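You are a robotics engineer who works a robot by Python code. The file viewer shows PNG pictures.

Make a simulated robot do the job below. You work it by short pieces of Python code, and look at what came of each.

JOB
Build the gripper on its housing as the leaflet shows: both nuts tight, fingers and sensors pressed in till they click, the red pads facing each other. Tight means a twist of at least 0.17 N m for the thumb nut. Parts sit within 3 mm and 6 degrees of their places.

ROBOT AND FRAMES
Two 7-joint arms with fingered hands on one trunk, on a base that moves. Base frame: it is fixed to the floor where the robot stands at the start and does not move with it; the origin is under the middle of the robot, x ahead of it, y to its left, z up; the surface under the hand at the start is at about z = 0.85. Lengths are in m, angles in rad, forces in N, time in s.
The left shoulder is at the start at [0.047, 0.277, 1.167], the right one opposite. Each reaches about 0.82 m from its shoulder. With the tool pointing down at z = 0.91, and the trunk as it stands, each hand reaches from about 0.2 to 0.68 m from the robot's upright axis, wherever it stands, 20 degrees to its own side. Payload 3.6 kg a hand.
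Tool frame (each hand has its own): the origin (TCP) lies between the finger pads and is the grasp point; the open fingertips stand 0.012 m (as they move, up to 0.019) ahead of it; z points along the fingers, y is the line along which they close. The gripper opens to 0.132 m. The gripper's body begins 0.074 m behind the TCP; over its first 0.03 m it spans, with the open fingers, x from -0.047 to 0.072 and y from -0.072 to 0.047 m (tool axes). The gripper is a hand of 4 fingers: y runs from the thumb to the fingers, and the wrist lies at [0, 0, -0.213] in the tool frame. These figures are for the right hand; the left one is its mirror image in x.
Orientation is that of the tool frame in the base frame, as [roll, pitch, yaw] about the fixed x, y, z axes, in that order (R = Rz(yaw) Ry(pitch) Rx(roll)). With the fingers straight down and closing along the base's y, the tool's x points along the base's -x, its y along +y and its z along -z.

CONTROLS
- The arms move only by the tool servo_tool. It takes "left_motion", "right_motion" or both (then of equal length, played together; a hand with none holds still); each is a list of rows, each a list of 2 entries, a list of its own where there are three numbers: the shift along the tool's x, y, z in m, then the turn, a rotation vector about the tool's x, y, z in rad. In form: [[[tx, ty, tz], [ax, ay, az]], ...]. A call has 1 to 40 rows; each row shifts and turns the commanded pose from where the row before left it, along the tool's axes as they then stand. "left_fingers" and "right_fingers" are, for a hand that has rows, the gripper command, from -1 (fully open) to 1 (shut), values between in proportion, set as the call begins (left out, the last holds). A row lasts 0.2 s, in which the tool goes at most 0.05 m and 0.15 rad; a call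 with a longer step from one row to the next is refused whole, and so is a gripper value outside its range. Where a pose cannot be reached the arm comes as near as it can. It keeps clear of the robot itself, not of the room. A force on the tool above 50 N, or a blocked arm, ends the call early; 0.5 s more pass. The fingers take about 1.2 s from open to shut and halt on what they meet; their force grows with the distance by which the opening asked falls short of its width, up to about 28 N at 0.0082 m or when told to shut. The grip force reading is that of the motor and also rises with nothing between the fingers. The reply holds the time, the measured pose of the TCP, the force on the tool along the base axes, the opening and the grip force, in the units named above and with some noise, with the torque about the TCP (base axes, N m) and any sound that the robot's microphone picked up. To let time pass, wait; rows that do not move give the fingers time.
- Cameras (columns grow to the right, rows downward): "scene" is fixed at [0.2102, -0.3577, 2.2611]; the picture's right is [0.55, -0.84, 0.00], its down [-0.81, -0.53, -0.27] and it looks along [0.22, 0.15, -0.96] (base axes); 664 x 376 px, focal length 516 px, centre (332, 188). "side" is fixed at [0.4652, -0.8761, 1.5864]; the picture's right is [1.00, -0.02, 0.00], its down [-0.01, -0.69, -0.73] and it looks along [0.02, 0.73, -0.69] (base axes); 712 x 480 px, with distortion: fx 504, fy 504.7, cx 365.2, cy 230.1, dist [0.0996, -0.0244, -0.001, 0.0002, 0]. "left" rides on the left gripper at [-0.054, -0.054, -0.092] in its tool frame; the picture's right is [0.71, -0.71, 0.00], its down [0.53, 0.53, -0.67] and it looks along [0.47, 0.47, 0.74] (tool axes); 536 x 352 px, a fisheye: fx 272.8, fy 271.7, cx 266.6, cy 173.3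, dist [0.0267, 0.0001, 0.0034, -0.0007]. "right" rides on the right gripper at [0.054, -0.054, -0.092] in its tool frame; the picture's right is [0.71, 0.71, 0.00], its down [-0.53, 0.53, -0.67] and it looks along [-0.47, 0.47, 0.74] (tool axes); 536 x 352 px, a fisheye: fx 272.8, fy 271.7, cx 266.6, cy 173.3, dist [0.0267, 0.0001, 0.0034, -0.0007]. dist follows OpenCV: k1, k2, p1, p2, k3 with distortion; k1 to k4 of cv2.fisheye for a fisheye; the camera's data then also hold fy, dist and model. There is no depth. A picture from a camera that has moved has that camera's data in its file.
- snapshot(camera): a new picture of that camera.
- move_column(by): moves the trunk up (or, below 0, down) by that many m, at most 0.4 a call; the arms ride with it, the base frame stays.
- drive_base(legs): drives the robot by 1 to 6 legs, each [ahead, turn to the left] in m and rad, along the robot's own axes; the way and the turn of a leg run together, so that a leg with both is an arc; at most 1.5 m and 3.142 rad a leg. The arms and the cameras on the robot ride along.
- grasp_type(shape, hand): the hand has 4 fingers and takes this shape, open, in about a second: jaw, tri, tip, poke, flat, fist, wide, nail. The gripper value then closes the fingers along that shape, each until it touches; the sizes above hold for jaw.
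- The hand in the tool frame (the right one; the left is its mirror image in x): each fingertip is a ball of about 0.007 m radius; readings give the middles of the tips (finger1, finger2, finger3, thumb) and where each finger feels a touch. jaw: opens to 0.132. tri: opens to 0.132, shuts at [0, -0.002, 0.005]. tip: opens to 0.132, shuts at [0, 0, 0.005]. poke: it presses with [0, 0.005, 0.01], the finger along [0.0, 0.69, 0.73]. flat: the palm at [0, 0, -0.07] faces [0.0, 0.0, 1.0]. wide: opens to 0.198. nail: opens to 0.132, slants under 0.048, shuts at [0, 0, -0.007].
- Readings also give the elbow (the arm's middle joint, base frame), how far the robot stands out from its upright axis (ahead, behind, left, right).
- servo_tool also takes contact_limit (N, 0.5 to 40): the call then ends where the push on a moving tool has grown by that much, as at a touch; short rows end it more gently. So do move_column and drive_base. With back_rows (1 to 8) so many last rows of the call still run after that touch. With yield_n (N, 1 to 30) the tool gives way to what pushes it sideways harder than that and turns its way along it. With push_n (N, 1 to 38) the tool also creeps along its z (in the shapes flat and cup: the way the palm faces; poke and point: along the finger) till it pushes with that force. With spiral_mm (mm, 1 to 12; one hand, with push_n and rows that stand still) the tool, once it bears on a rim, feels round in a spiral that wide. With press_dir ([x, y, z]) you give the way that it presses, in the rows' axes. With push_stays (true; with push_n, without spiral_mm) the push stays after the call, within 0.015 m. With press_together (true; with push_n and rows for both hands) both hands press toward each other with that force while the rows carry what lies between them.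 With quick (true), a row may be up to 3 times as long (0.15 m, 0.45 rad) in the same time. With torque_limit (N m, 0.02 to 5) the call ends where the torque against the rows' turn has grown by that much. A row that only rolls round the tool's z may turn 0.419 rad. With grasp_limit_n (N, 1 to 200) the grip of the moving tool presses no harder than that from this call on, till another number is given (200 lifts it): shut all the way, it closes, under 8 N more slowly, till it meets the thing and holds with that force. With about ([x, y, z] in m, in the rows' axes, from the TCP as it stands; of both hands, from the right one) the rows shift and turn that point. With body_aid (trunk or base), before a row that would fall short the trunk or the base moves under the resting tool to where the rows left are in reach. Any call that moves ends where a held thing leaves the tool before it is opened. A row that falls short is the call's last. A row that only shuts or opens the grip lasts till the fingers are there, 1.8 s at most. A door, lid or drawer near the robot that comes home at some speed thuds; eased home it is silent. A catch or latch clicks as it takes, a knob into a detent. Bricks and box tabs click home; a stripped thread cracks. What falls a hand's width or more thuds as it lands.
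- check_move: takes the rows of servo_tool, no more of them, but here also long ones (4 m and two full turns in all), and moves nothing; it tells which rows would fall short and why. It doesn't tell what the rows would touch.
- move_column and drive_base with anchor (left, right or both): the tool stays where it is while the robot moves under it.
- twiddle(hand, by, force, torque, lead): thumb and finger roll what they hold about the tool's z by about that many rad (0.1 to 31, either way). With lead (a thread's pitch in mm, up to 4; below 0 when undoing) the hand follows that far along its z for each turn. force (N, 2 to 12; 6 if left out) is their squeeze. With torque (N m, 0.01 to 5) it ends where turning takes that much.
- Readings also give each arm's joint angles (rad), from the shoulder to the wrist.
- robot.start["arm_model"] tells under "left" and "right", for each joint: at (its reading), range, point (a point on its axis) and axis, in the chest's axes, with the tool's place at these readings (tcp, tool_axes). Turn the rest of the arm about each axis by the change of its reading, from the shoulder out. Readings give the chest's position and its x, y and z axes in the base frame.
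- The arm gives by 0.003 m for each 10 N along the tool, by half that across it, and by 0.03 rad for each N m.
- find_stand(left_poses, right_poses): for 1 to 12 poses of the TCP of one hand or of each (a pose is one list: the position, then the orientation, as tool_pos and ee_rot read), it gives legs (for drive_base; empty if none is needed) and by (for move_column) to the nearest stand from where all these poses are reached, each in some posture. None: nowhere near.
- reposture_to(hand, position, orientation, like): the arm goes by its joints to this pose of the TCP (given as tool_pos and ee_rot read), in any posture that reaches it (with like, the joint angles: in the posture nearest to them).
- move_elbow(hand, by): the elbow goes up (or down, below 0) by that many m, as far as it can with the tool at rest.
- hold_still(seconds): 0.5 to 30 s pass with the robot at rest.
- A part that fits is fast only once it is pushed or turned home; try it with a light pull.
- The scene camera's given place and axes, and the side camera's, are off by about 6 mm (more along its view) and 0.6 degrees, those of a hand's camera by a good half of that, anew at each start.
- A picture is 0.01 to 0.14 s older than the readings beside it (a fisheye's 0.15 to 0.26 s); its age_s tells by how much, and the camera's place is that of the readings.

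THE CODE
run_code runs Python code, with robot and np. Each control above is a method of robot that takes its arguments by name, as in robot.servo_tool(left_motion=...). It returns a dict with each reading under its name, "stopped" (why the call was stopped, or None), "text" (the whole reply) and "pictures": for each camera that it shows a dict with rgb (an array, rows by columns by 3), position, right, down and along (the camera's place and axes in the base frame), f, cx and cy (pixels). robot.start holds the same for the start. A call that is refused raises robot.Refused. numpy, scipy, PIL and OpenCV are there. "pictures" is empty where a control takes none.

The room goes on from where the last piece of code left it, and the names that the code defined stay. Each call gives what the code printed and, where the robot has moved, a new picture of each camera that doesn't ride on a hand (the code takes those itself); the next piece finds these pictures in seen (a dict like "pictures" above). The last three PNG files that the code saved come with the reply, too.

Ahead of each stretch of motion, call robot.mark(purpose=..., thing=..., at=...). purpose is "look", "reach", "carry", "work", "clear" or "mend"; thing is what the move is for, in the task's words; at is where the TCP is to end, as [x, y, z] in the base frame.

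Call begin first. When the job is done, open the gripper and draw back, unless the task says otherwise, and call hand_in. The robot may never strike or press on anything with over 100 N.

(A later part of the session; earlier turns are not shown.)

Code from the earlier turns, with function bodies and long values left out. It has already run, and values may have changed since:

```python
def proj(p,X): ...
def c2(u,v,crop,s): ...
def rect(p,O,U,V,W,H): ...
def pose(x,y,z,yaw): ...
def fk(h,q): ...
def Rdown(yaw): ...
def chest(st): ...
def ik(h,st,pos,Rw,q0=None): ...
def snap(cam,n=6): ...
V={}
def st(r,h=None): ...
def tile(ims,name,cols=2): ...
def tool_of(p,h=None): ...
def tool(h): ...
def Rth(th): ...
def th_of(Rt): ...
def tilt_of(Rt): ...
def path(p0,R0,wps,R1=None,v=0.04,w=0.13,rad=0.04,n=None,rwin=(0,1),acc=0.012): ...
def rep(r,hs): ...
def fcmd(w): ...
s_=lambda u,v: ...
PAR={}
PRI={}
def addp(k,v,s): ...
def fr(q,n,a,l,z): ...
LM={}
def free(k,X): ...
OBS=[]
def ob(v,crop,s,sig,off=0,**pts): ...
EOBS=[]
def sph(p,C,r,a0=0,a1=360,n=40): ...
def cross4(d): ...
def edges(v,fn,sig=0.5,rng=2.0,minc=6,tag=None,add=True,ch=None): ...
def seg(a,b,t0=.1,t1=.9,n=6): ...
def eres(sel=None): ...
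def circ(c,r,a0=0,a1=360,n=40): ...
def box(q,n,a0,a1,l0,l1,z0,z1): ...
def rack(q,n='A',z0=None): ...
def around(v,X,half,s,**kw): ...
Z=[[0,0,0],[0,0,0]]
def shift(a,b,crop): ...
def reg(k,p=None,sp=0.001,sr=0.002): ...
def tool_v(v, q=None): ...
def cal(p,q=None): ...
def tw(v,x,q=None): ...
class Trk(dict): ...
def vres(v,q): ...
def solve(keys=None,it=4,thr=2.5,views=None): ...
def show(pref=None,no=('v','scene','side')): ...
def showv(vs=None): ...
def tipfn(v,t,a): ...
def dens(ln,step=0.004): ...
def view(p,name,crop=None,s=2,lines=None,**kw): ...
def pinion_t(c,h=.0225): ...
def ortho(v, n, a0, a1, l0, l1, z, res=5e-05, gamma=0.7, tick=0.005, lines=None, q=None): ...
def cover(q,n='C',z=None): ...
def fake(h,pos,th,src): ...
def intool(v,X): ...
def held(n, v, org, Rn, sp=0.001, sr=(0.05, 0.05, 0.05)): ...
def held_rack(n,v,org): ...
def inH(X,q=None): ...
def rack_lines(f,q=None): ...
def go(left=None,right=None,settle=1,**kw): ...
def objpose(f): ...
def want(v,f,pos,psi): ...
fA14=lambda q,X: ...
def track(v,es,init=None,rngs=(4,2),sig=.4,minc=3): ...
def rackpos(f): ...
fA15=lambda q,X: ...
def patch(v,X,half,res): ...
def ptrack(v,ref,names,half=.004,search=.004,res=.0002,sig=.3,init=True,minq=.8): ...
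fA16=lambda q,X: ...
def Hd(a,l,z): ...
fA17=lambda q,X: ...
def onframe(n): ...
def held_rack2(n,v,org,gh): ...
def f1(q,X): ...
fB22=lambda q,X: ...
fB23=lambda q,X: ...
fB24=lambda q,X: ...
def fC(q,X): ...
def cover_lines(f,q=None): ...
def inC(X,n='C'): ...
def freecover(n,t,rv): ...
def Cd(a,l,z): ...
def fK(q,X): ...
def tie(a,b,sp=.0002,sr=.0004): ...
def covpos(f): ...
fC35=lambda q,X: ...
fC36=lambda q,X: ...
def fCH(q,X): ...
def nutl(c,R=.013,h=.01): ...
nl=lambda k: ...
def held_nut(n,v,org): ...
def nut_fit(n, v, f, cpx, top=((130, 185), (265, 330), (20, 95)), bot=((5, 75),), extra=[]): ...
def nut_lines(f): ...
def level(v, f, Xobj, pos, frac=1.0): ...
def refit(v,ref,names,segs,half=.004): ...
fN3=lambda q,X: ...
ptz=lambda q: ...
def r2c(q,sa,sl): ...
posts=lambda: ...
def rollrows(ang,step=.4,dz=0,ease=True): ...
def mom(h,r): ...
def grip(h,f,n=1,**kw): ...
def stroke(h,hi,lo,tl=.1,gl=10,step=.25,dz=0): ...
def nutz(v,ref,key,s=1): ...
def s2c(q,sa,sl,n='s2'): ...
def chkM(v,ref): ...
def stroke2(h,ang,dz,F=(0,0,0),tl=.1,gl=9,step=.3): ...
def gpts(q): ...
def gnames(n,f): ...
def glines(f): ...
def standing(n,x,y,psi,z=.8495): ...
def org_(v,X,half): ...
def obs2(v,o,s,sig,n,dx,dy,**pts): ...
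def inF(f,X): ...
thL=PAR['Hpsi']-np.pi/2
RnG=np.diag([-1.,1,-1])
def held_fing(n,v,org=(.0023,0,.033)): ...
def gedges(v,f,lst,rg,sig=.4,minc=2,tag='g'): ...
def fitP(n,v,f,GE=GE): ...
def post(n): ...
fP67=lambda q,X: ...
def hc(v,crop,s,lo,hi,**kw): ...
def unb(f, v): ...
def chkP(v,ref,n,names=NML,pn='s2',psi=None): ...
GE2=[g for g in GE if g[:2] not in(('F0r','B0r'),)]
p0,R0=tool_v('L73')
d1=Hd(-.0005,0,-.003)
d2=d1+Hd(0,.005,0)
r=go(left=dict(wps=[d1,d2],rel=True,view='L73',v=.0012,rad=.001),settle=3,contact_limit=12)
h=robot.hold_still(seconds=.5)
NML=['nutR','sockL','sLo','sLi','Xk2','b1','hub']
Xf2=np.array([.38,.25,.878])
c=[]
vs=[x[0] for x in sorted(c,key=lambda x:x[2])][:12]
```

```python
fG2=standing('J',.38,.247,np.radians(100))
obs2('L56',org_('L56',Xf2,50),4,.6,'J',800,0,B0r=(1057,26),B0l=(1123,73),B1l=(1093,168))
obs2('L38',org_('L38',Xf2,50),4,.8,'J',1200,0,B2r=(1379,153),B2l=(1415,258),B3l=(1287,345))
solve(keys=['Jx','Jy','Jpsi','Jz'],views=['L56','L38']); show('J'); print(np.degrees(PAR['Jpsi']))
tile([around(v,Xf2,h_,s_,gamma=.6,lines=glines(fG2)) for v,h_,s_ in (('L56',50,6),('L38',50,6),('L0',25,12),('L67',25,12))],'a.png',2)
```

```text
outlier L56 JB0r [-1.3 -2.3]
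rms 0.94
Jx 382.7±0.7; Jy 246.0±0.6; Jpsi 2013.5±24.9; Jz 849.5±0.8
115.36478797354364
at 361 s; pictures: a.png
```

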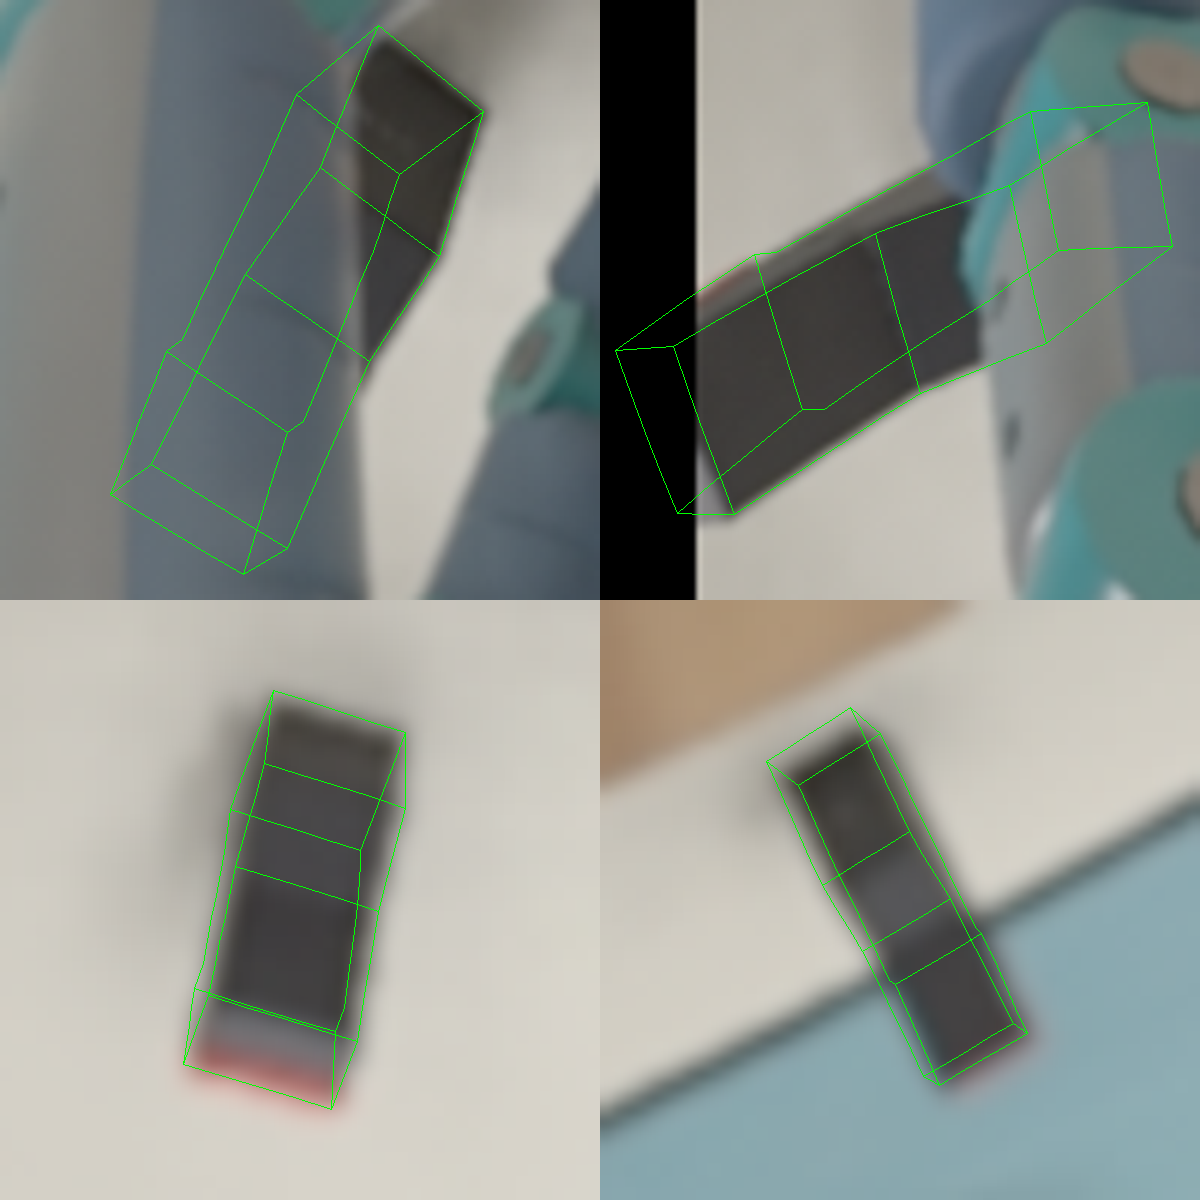

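```python
p0,R0=tool('left'); Xg=fG2(PAR,[.002,0,.0325]); thg=PAR['Jpsi']
robot.mark(purpose='clear',thing='first finger',at=[float(p0[0]),float(p0[1]),1.005])
grip('left',fcmd(.032),1)
pa=np.array([p0[0]-.002,p0[1]+.006,1.008]); Ra=Rth(np.radians(-60))
rows=path(p0,R0,[[p0[0],p0[1],.998],pa],Ra,v=.016,rad=.006,rwin=(.65,1))
rows2=path(pa,Ra,[[.50,-.05,1.0],[Xg[0]+.01,Xg[1]-.03,.95],[Xg[0],Xg[1],.922]],Rth(thg),v=.04,w=.148,rad=.06,rwin=(0,.95))
print(len(rows),len(rows2)); print(robot.check_move(left_motion=(rows+rows2)[:40])['text'])
```

```text
t 362.8 stopped: None
   ["left joints allow a turn about the tool's z of: [1.571, -4.712]"]
   left [ 0.5564 -0.1938  0.9535] th -72.62 tilt [-0.0108 -0.0447] F [-0.3, -0.1, -0.1] M [-0.03, 0.01, -0.01] w 0.0315 g 0.1
   tips [[-0.0912, 0.0001, -0.0053], [0.0002, 0.0223, 0.0045], [0.0962, -0.0004, -0.0087], [0.0001, -0.0238, 0.0046]] {}
6 25
every row is in reach
left fingertips at the last pose, as now bent (base frame): [[0.344, 0.331, 0.93], [0.363, 0.239, 0.919], [0.424, 0.161, 0.933], [0.404, 0.258, 0.92]]
at 363 s; pictures: scene, side
```

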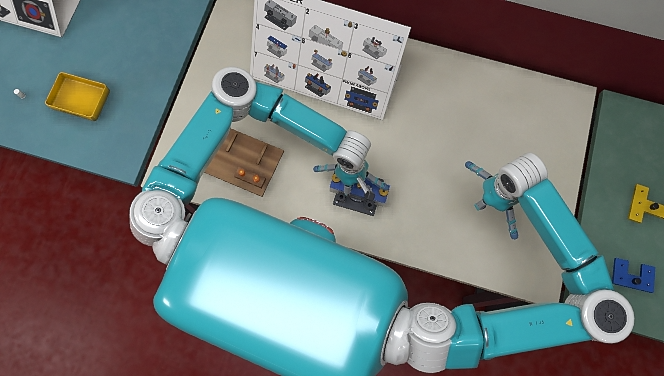

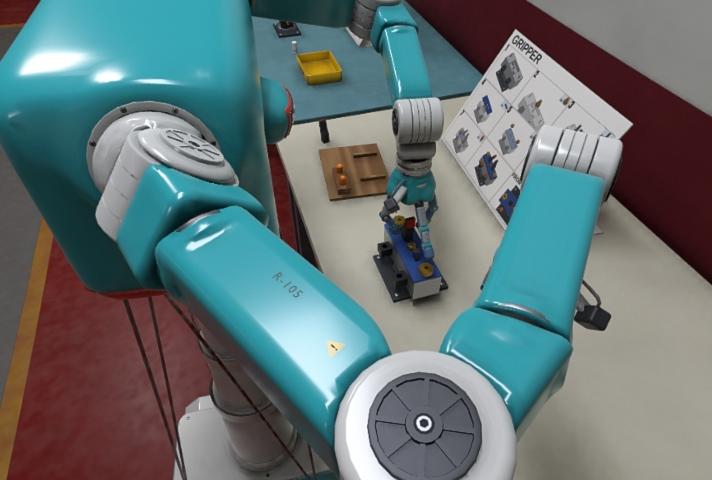

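```python
robot.mark(purpose='reach',thing='second finger',at=[float(Xg[0]),float(Xg[1]),.922])
r=robot.servo_tool(left_motion=rows+rows2+[Z]*3); rep(r,['left'])
reg('L75',snap('left',8),sp=.0015,sr=.003); reg('R75',snap('right',8),sp=.0015,sr=.003)
v='L75'
view(cal(V[v]),'a.png',None,2.5,gamma=.7,lines=glines(fG2),grid=20)
tile([around(v,Xf2,45,8,gamma=.5,grid=10),around('R75',fr(PAR,'H',0,0,.93),45,8,gamma=.6)],'b.png',2); print(r['left_fingertips'])
```

```text
t 369.8 stopped: None
   ["left joints allow a turn about the tool's z of: [4.014, -1.92]"]
   left [0.382  0.2491 0.9247] th 115.11 tilt [-0.0014 -0.0002] F [-0.5, -1.2, -0.4] M [-0.02, -0.02, 0.01] w 0.0315 g 0.1
[[-0.0938, 0.0006, -0.0069], [0.0002, 0.0223, 0.0045], [0.0962, -0.0004, -0.0087], [0.0001, -0.0238, 0.0046]]
at 370 s; pictures: scene, side, a.png, b.png
```

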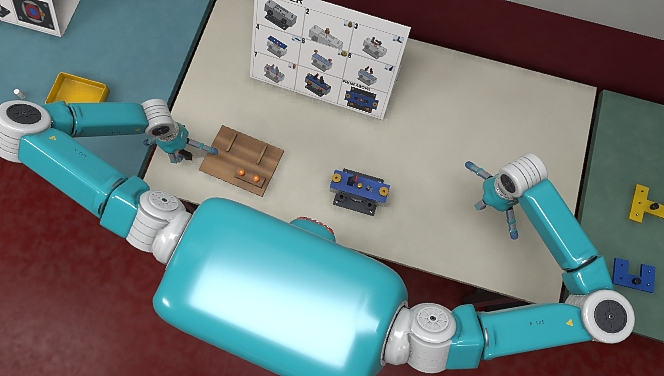

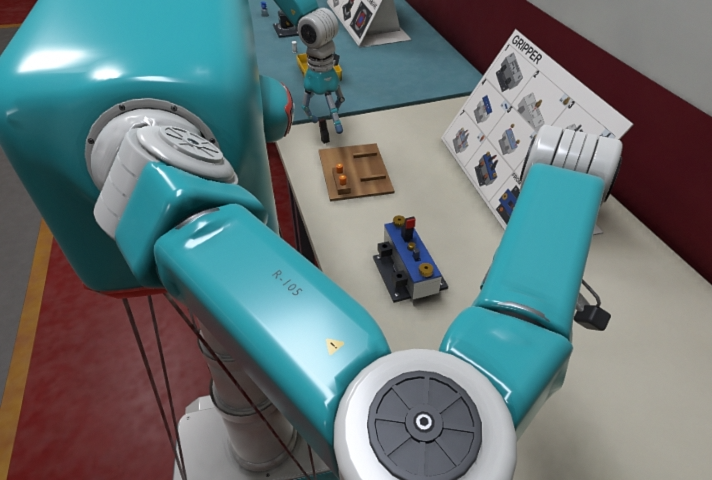

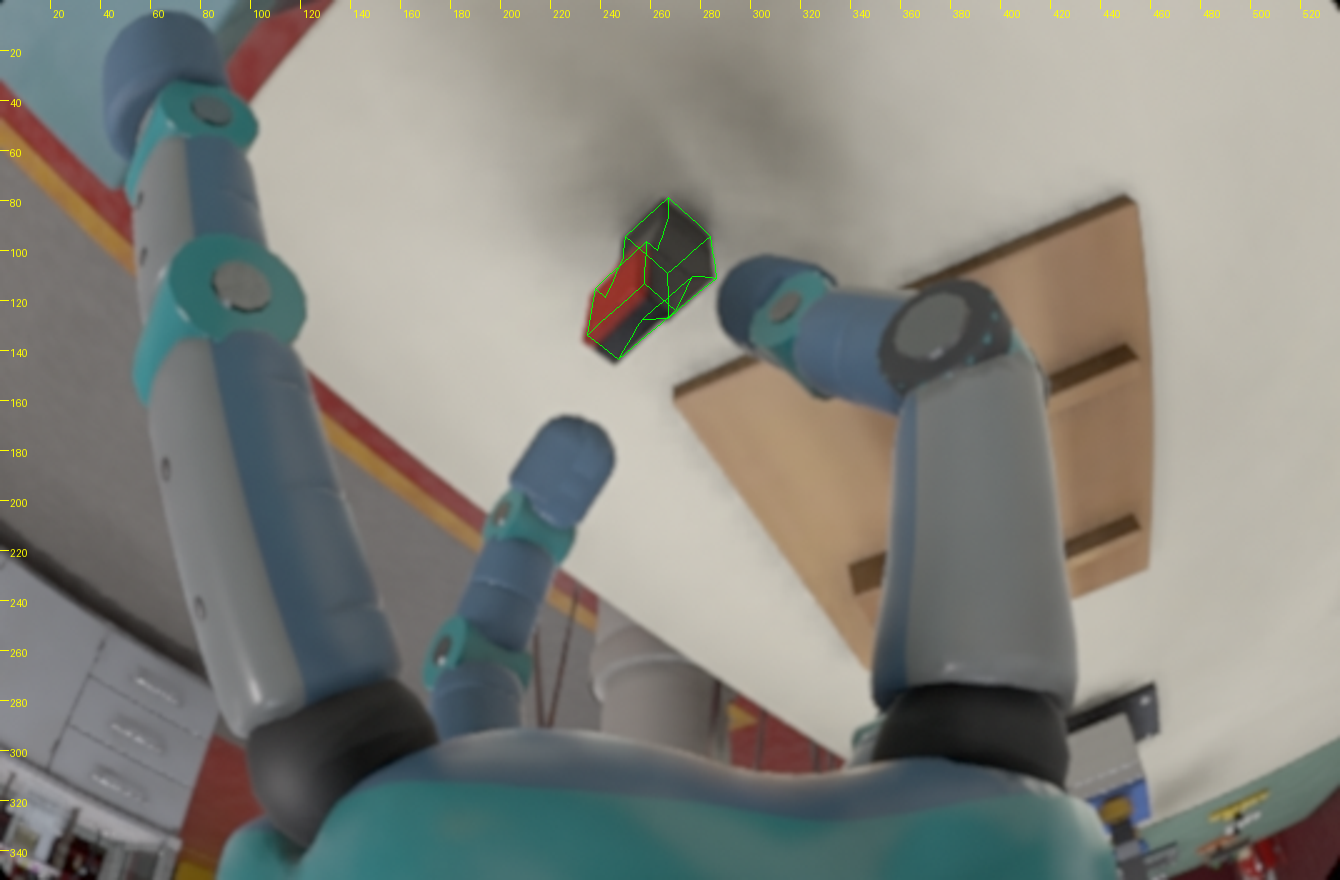

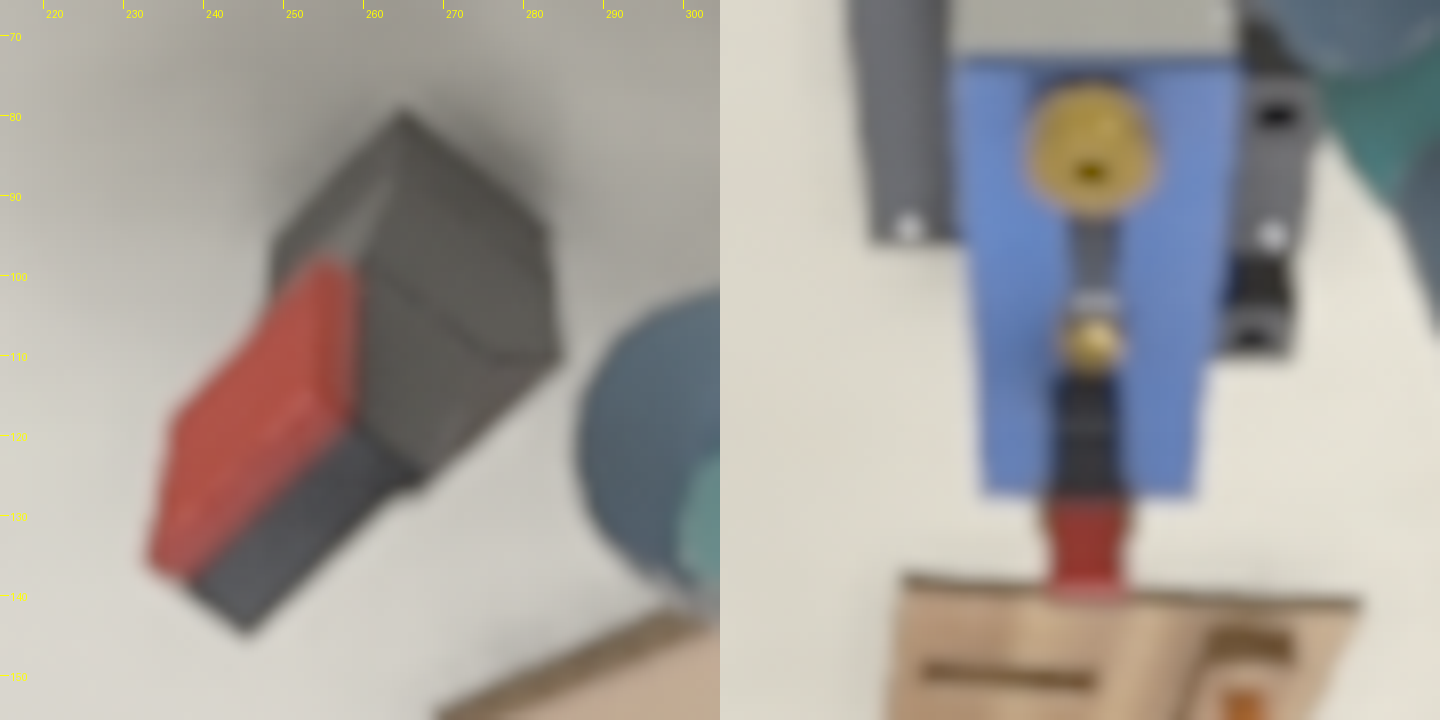

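```python
v='L75'
obs2(v,org_(v,Xf2,45),8,.4,'J',0,0,F0r=(403,106),B0r=(549,229),F0l=(272,241),B1r=(566,362),B3l=(247,639),P3l=(143,565),F3r=(352,423),F3l=(187,582),Pbr=(325,251),B2r=(497,358))
OBS[:]=[o for o in OBS if not(o[0] in('L56','L38') and o[1].startswith('J'))]
PRI['Jx']=(PAR['Jx'],.003);PRI['Jy']=(PAR['Jy'],.003)
solve(keys=['Jx','Jy','Jpsi']+[k for k in PAR if k.startswith('vL75_')],views=[v]); show('J'); showv([v]); print(np.degrees(PAR['Jpsi']))
Xg=fG2(PAR,[.002,0,.0325]); thg=PAR['Jpsi']
robot.mark(purpose='reach',thing='second finger',at=[float(x) for x in Xg])
r=go(left=dict(wps=[Xg+[0,0,.025],Xg],R=Rth(thg),view=v,v=.008,rad=.005),settle=3,contact_limit=3)
reg('L76',snap('left',8),sp=.0015,sr=.003)
v='L76'
tile([around(v,tool_v(v)[0],60,6,gamma=.5,grid=10),around(v,tool_v(v)[0],60,6,gamma=.5,lines=glines(fG2),pts={'tcp':tool_v(v)[0]})],'a.png',2); print(r['left_fingertips'])
```

```text
outlier L75 JF3l [-0.4  1.2]
  outlier L75 JB2r [-1.6  0. ]
rms 1.26
Jx 382.2±1.4; Jy 246.5±1.4; Jpsi 2063.1±8.2; Jz 849.5±0.8
L75 [ 0.1 -0.1 -1.3  1.2  0.3 -0. ]
118.20524772930183
t 372.5 stopped: None
   ["left joints allow a turn about the tool's z of: [4.189, -1.92]"]
   left [0.3822 0.2488 0.8832] th 118.46 tilt [-0.0004  0.0038] F [-0.5, 0.4, 0.6] M [0.01, 0.05, -0.05] w 0.0315 g 0.0
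[[-0.0938, 0.0006, -0.0069], [0.0002, 0.0223, 0.0045], [0.0962, -0.0004, -0.0087], [0.0001, -0.0238, 0.0046]]
at 373 s; pictures: scene, side, a.png
```

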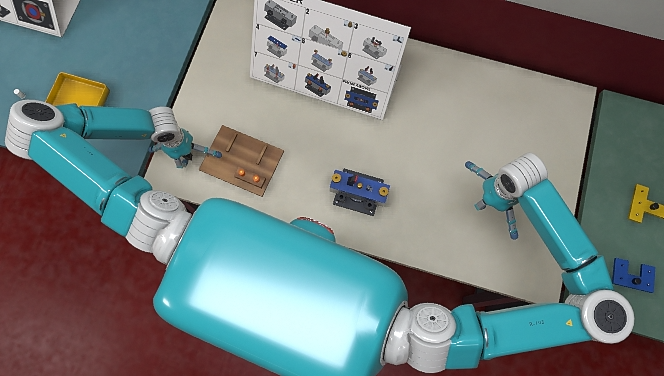

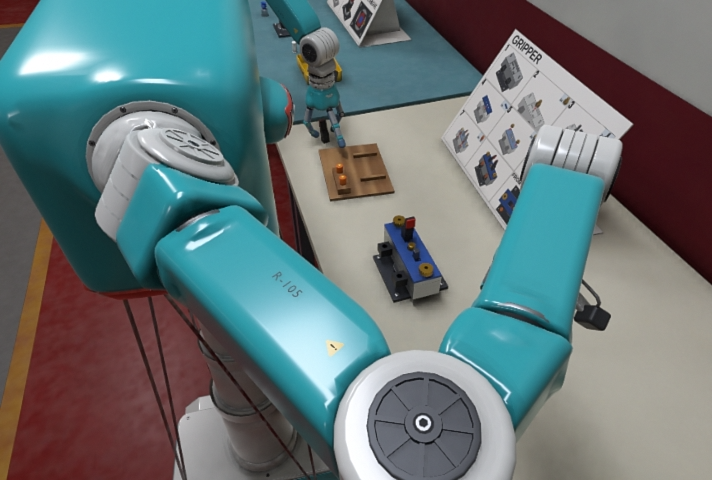

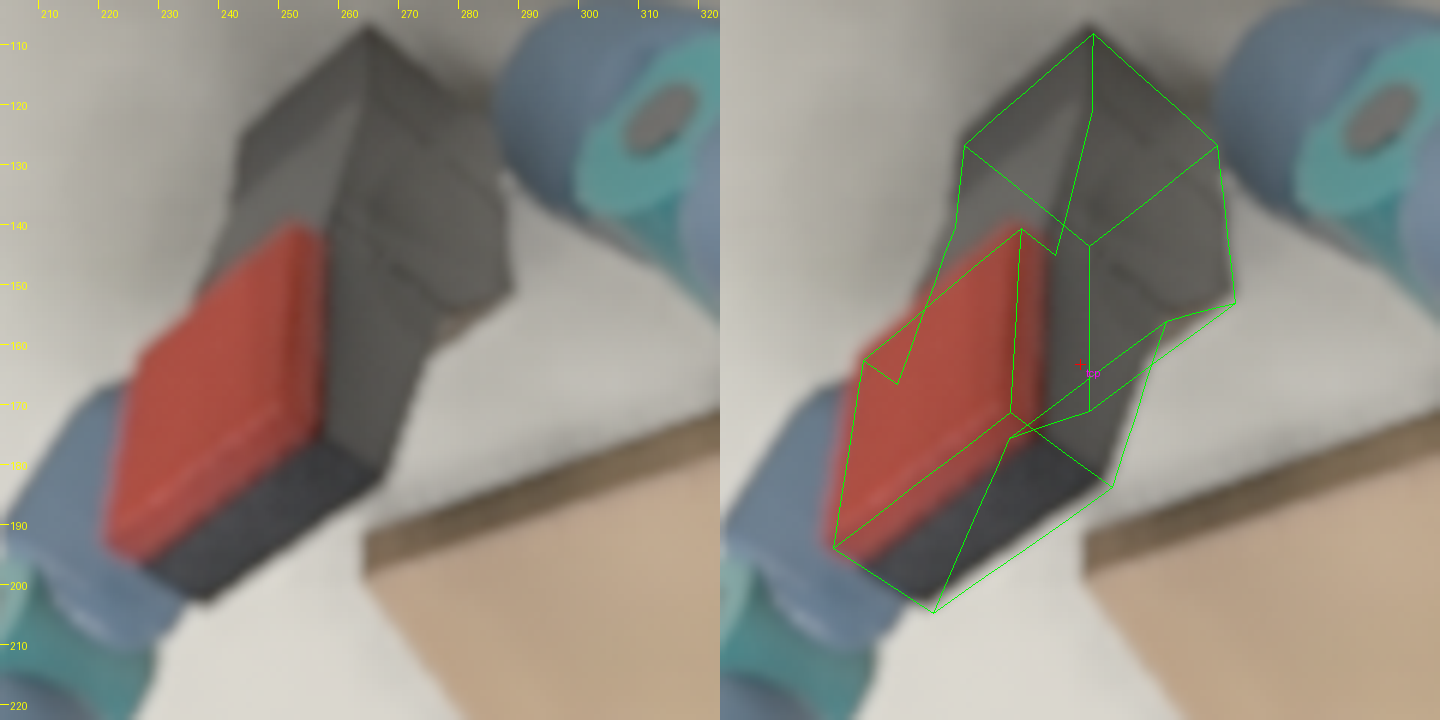

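```python
v='L76'; o=org_(v,tool_v(v)[0],60)
obs2(v,o,6,.5,'J',0,0,F0r=(367,23),F0l=(240,135),B1r=(517,293),B2r=(442,317),B3r=(386,479),B3l=(205,606),P3l=(97,543),F3r=(322,438),F3l=(136,569),Pbr=(298,219))
solve(keys=['Jx','Jy','Jpsi']+[k for k in PAR if k.startswith(('vL75_','vL76_'))],views=['L75',v]); showv([v])
q=inF(fG2,tool_v(v)[0]); print(q,np.degrees(th_of(tool_v(v)[1])),np.degrees(PAR['Jpsi']))
e=np.array([.002,0,.0327])-q; d=RnG@e; print(d)
r=robot.servo_tool(left_motion=[[d.tolist(),[0,0,0]]]+[Z]*7,left_fingers=fcmd(.007),grasp_limit_n=12); rep(r,['left']); print(r['left_fingertips'],r.get('left_touch'))
reg('L77',snap('left',8),sp=.0015,sr=.003)
v='L77'
tile([around(v,tool_v(v)[0],60,6,gamma=.5,grid=10)],'a.png',1)
```

```text
outlier L75 JF3l [-0.4  1.2]
  outlier L75 JB2r [-1.6  0. ]
rms 1.07
L76 [-0.  -0.9 -1.2 -0.   1.5  0.3]
[ 0.0006 -0.0002  0.0325] 118.47154835311039 118.08389481092257
[-0.0014  0.0002 -0.0002]
t 374.4 stopped: None
   ["left joints allow a turn about the tool's z of: [4.189, -1.92]"]
   left [0.3815 0.249  0.8841] th 118.39 tilt [-0.0006  0.0025] F [-0.4, -0.4, -0.5] M [-0.02, 0.03, 0.01] w 0.0149 g 11.9
[[-0.0853, -0.0001, -0.0001], [-0.0003, 0.0132, 0.0033], [0.078, -0.0001, 0.0034], [-0.0001, -0.0124, 0.0057]] [None, [-0.0006, 0.0088, 0.0045], None, [-0.0004, -0.0078, 0.0034]]
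at 374 s; pictures: scene, side, a.png
```

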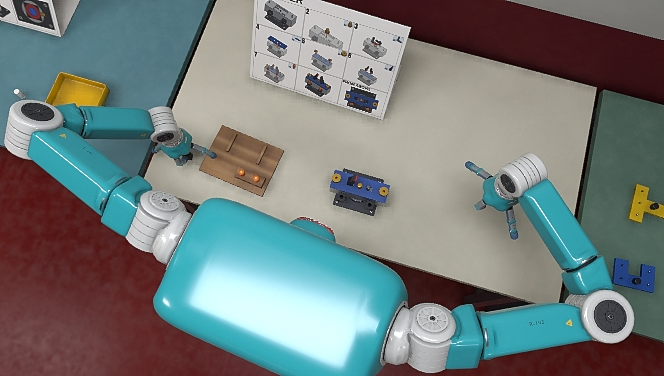

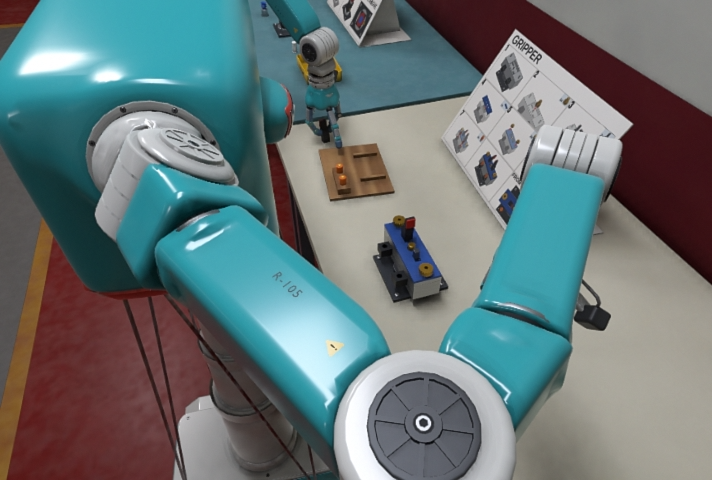

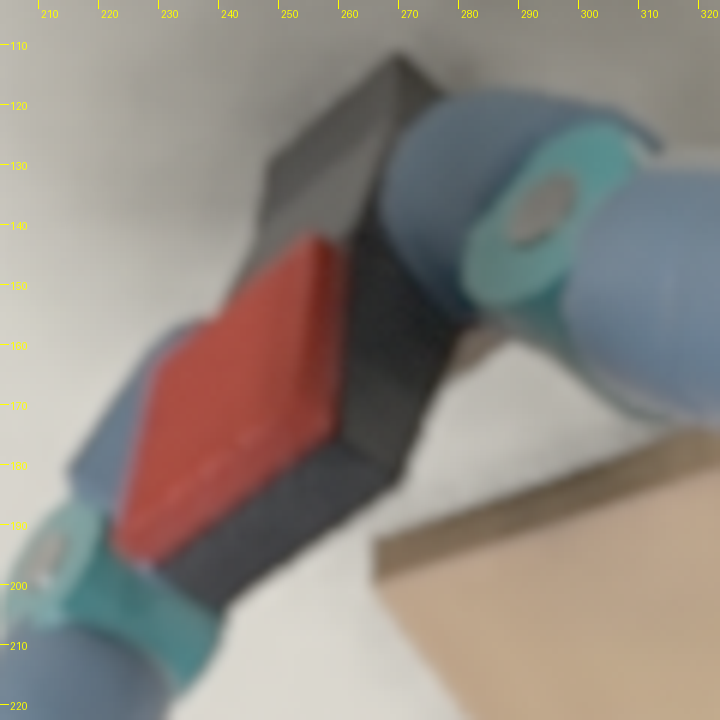

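```python
v='L77'; fP=held_fing('Q1',v); o=org_(v,tool_v(v)[0],60)
obs2(v,o,6,.5,'Q1',0,0,F0r=(399,50),F0l=(267,163),B3r=(403,482),B3l=(216,615),P3l=(109,545),F3r=(338,440),F3l=(149,570),Pbr=(317,231))
fitP('Q1',v,fP)
thR=PAR['Hpsi']+np.pi/2
fQ=unb(fP,v); tp,tR=want(v,fQ,fr(PAR,'H',PAR['t1a'],PAR['t1l'],.944),thR); print(inH(tp),tilt_of(tR))
p0,R0=tool('left')
L=dict(wps=[[p0[0],p0[1],.945],[.50,-.02,1.03],[tp[0],tp[1],1.035],tp],R=tR,v=.04,rad=.035,rwin=(.1,.8))
print(go(left=L,check=True))
robot.mark(purpose='carry',thing='second finger',at=[float(x) for x in tp])
r=go(left=L,settle=3); print(r['left_fingertips'],r.get('left_touch'))
reg('L78',snap('left',8),sp=.0015,sr=.003); reg('R78',snap('right',8),sp=.0015,sr=.003)
v='L78'
view(cal(V[v]),'a.png',(130,0,430,220),4.5,gamma=.55,grid=10)
tile([view(cal(V[v]),None,None,1.5,gamma=.7,lines=cover_lines(fCH)),around('R78',tp,40,10,gamma=.7,lines=cover_lines(fCH),grid=10)],'b.png',2)
```

```text
rms 0.81
  outlier L77 Q1F3r [-0.4 -1.3]
  outlier L77 Q1Pbr [-0.4 -1.3]
rms 1.31
  outlier L77 Q1F3r [-0.4 -1.3]
  outlier L77 Q1Pbr [-0.4 -1.3]
rms 1.35
Q1_t0 3.7±0.1; Q1_r0 -14.5±3.4; Q1_t1 -0.4±0.2; Q1_r1 60.2±2.3; Q1_t2 30.7±0.4; Q1_r2 3.1±5.3
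[-0.0005 -0.0207  0.9761] [-0.0035  0.0618]
every row is in reach
left fingertips at the last pose, as now bent (base frame): [[0.543, -0.157, 0.981], [0.555, -0.241, 0.972], [0.59, -0.312, 0.968], [0.579, -0.234, 0.971]]
t 378.9 stopped: None
   ["left joints allow a turn about the tool's z of: [4.712, -1.571]"]
   left [ 0.5658 -0.2352  0.9754] th 106.82 tilt [0.0004 0.065 ] F [0.5, -0.1, 0.3] M [-0.03, 0.02, -0.01] w 0.0149 g 11.9
[[-0.0853, -0.0001, -0.0001], [-0.0003, 0.0132, 0.0033], [0.0744, -0.0005, 0.0032], [-0.0001, -0.0124, 0.0057]] [None, [0.0002, 0.0089, 0.0042], None, [0.0003, -0.008, 0.0034]]
at 379 s; pictures: scene, side, a.png, b.png
```

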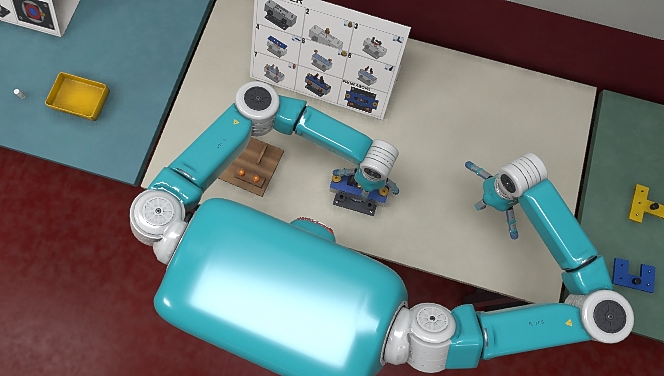

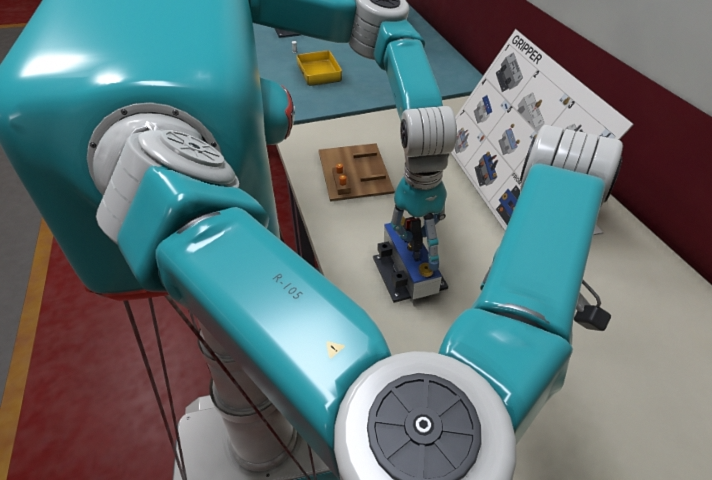

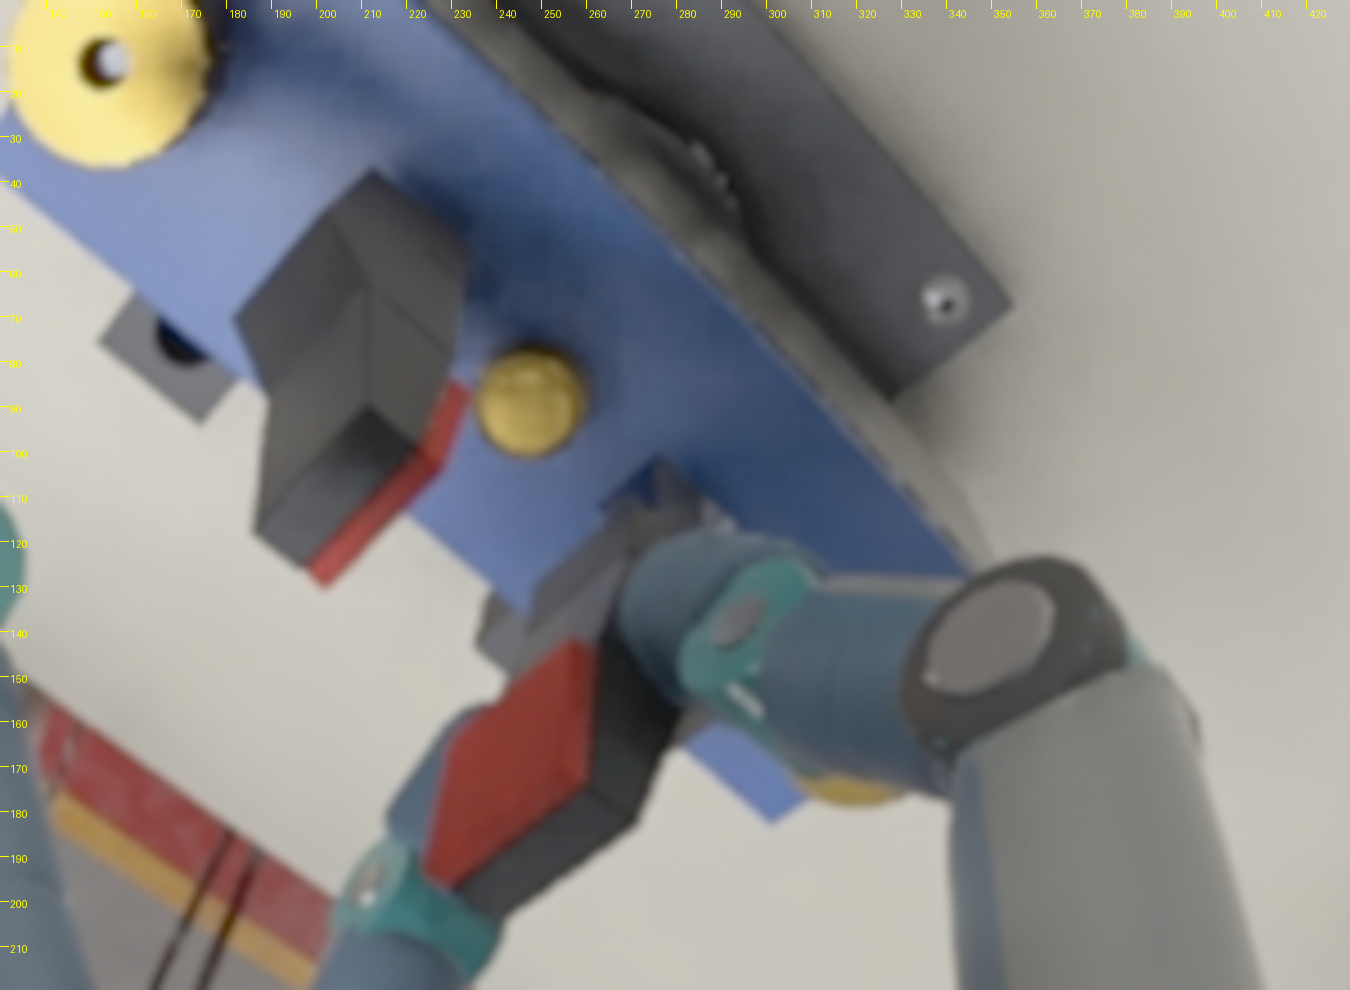

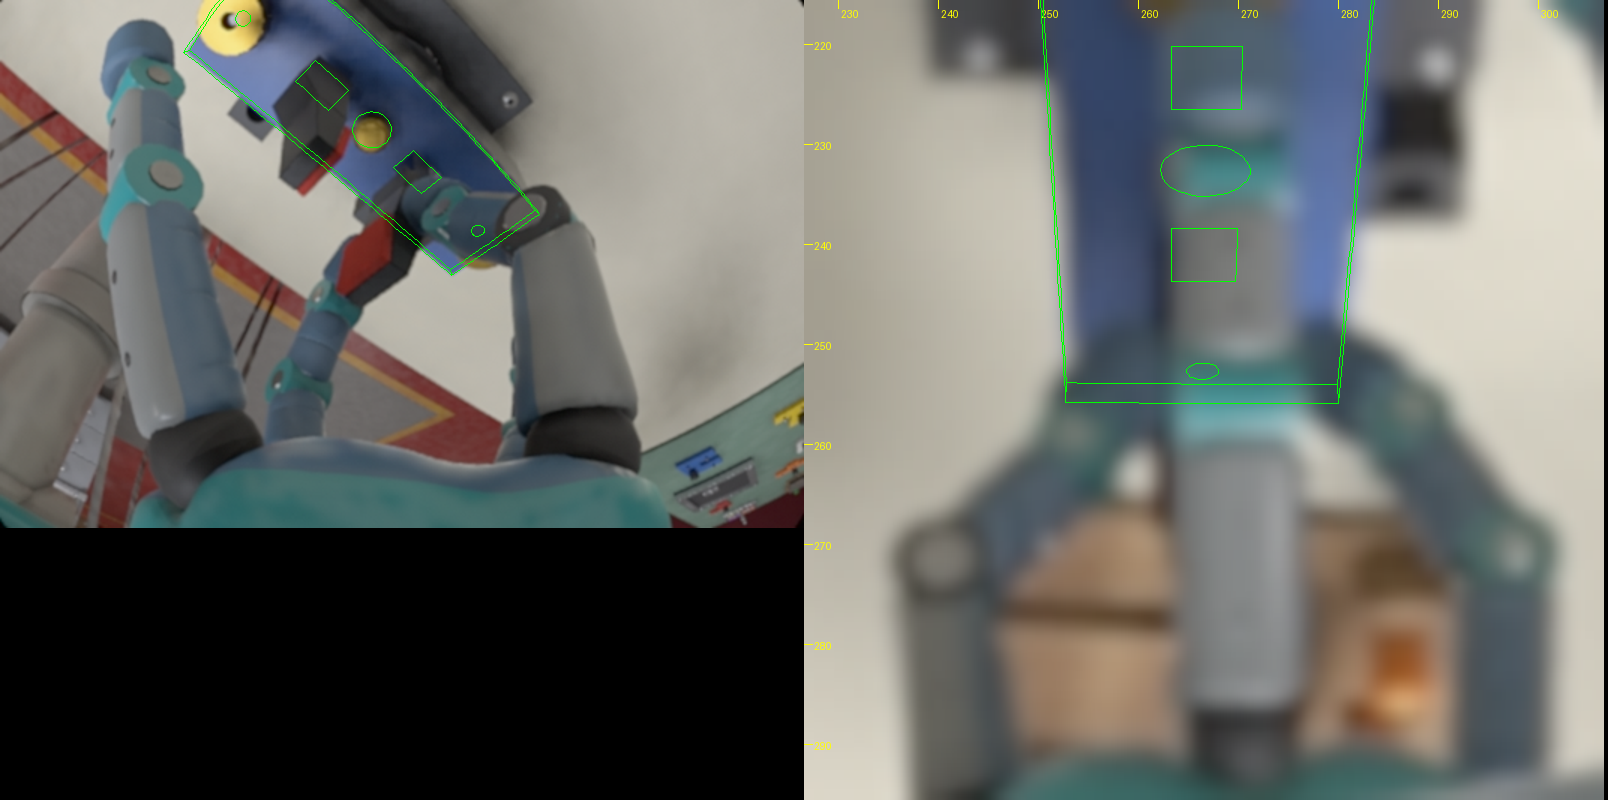

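```python
v='L78'
ob(v,(130,0),4.5,.5,nutL=(104,63),hub=(530,405),sLo=(97,341),sLi=(201,425),Xk4=(772,825),b3=(1015,303),XwR1=(597,506),XwR2=(661,456))
print([ (k,np.round(proj(cal(V[v]),LM[k](PAR))[0],1)) for k in LM if k.startswith('XwR')],c2(597,506,(130,0),4.5),c2(661,456,(130,0),4.5))
addp('Ux',0,1);addp('Uy',0,1)
fU=standing('U',*fr(PAR,'H',0,.0258,0)[:2],thL,z=.924); PRI['Uz']=(.924,.002)
obs2(v,(130,0),4.5,.5,'U',0,0,B0l=(374,167),F0l=(472,262),B1r=(232,320),B1l=(333,211),B2l=(370,290),B3l=(369,406),B3r=(252,531),P3r=(325,590),P3l=(443,470),F3l=(421,452))
ks=[k for k in PAR if k.startswith(('vL78_','U'))]
solve(keys=ks,views=[v])
SEG78=[('Xk1','Xk4',.08,.2),('Xk1','Xk4',.52,.6),('Xk1','Xk4',.88,.98),('b3','b2',.03,.4),('b3','b4',.03,.2),('Xk3','Xk2',.15,.7)]
for rg in (2.5,1.5):
    EOBS[:]=[e for e in EOBS if e[0]!=v]
    for a,b,t0,t1 in SEG78[:5]: edges(v,seg(a,b,t0,t1,5),sig=.6,rng=rg,tag=(a,b),minc=3)
    solve(keys=ks,views=[v])
showv([v]); print('first finger',inH(fU(PAR,[0,0,0])),np.degrees(PAR['Upsi']-thL))
f78=held_fing('Q2',v)
for i in range(3): PAR[f'Q2_t{i}']=PAR[f'Q1_t{i}']; PAR[f'Q2_r{i}']=PAR[f'Q1_r{i}']; PRI[f'Q2_t{i}']=(PAR[f'Q1_t{i}'],.0005); PRI[f'Q2_r{i}']=(PAR[f'Q1_r{i}'],.02)
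fitP('Q2',v,f78,GE=GE2); fq78=unb(f78,v); O,Ro=objpose(fq78)
print('bottom',inH(O),'z+30',inH(fq78(PAR,[0,0,.03])),'yaw',np.degrees(np.arctan2(Ro[1,0],Ro[0,0])-thR))
tile([hc(v,(245,90,300,145),13,10,110,grid=5),hc(v,(245,90,300,145),13,10,110,lines=[(l,(255,255,0)) for l in post('t1')]+glines(lambda q,X:f78(q,X,v))+[(l,(255,0,0)) for l in cover_lines(fCH)])],'a.png',2)
view(cal(V[v]),'b.png',(130,0,430,220),4.5,gamma=.55,lines=glines(fU)+cover_lines(fCH))
```

```text
[('XwR1', array([262. , 111.7])), ('XwR2', array([275.5, 100. ])), ('XwR3', array([294.4, 118.3])), ('XwR4', array([281. , 129.1]))] (262.27777777777777, 112.05555555555556) (276.5, 100.94444444444444)
  outlier L78 b3 [0.3 1.5]
  outlier L78 XwR1 [ 0.5 -1.6]
  outlier L78 XwR2 [-0.2 -2.2]
rms 1.39
  outlier L78 nutL [-1.5  0.3]
  outlier L78 XwR1 [ 0.2 -1.4]
  outlier L78 XwR2 [-0.4 -2. ]
  outlier L78 UF0l [-0.1 -1.3]
rms 1.22
  outlier L78 nutL [-1.5  0.3]
  outlier L78 XwR1 [ 0.2 -1.4]
  outlier L78 XwR2 [-0.4 -2. ]
  outlier L78 UF0l [-0.1 -1.3]
rms 1.22
L78 [-0.7 -0.5 -0.2 -2.  -0.5  1.2]
first finger [0.0004 0.0261 0.9224] -0.6033403339168959
  outlier L78 nutL [-1.5  0.3]
  outlier L78 XwR1 [ 0.2 -1.4]
  outlier L78 XwR2 [-0.4 -2. ]
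  outlier L78 UF0l [-0.1 -1.3]
rms 1.22
  outlier L78 nutL [-1.5  0.3]
  outlier L78 XwR1 [ 0.2 -1.4]
  outlier L78 XwR2 [-0.4 -2. ]
  outlier L78 UF0l [-0.1 -1.3]
rms 1.36
  outlier L78 nutL [-1.5  0.3]
  outlier L78 XwR1 [ 0.2 -1.4]
  outlier L78 XwR2 [-0.4 -2. ]
  outlier L78 UF0l [-0.1 -1.3]
rms 1.34
Q2_t0 3.7±0.2; Q2_r0 -24.6±5.4; Q2_t1 -0.3±0.2; Q2_r1 58.8±2.4; Q2_t2 30.8±0.3; Q2_r2 -11.3±6.9
bottom [-0.0022 -0.0206  0.943 ] z+30 [-0.002  -0.0206  0.973 ] yaw 0.9082068987976799
at 379 s; pictures: a.png, b.png
```

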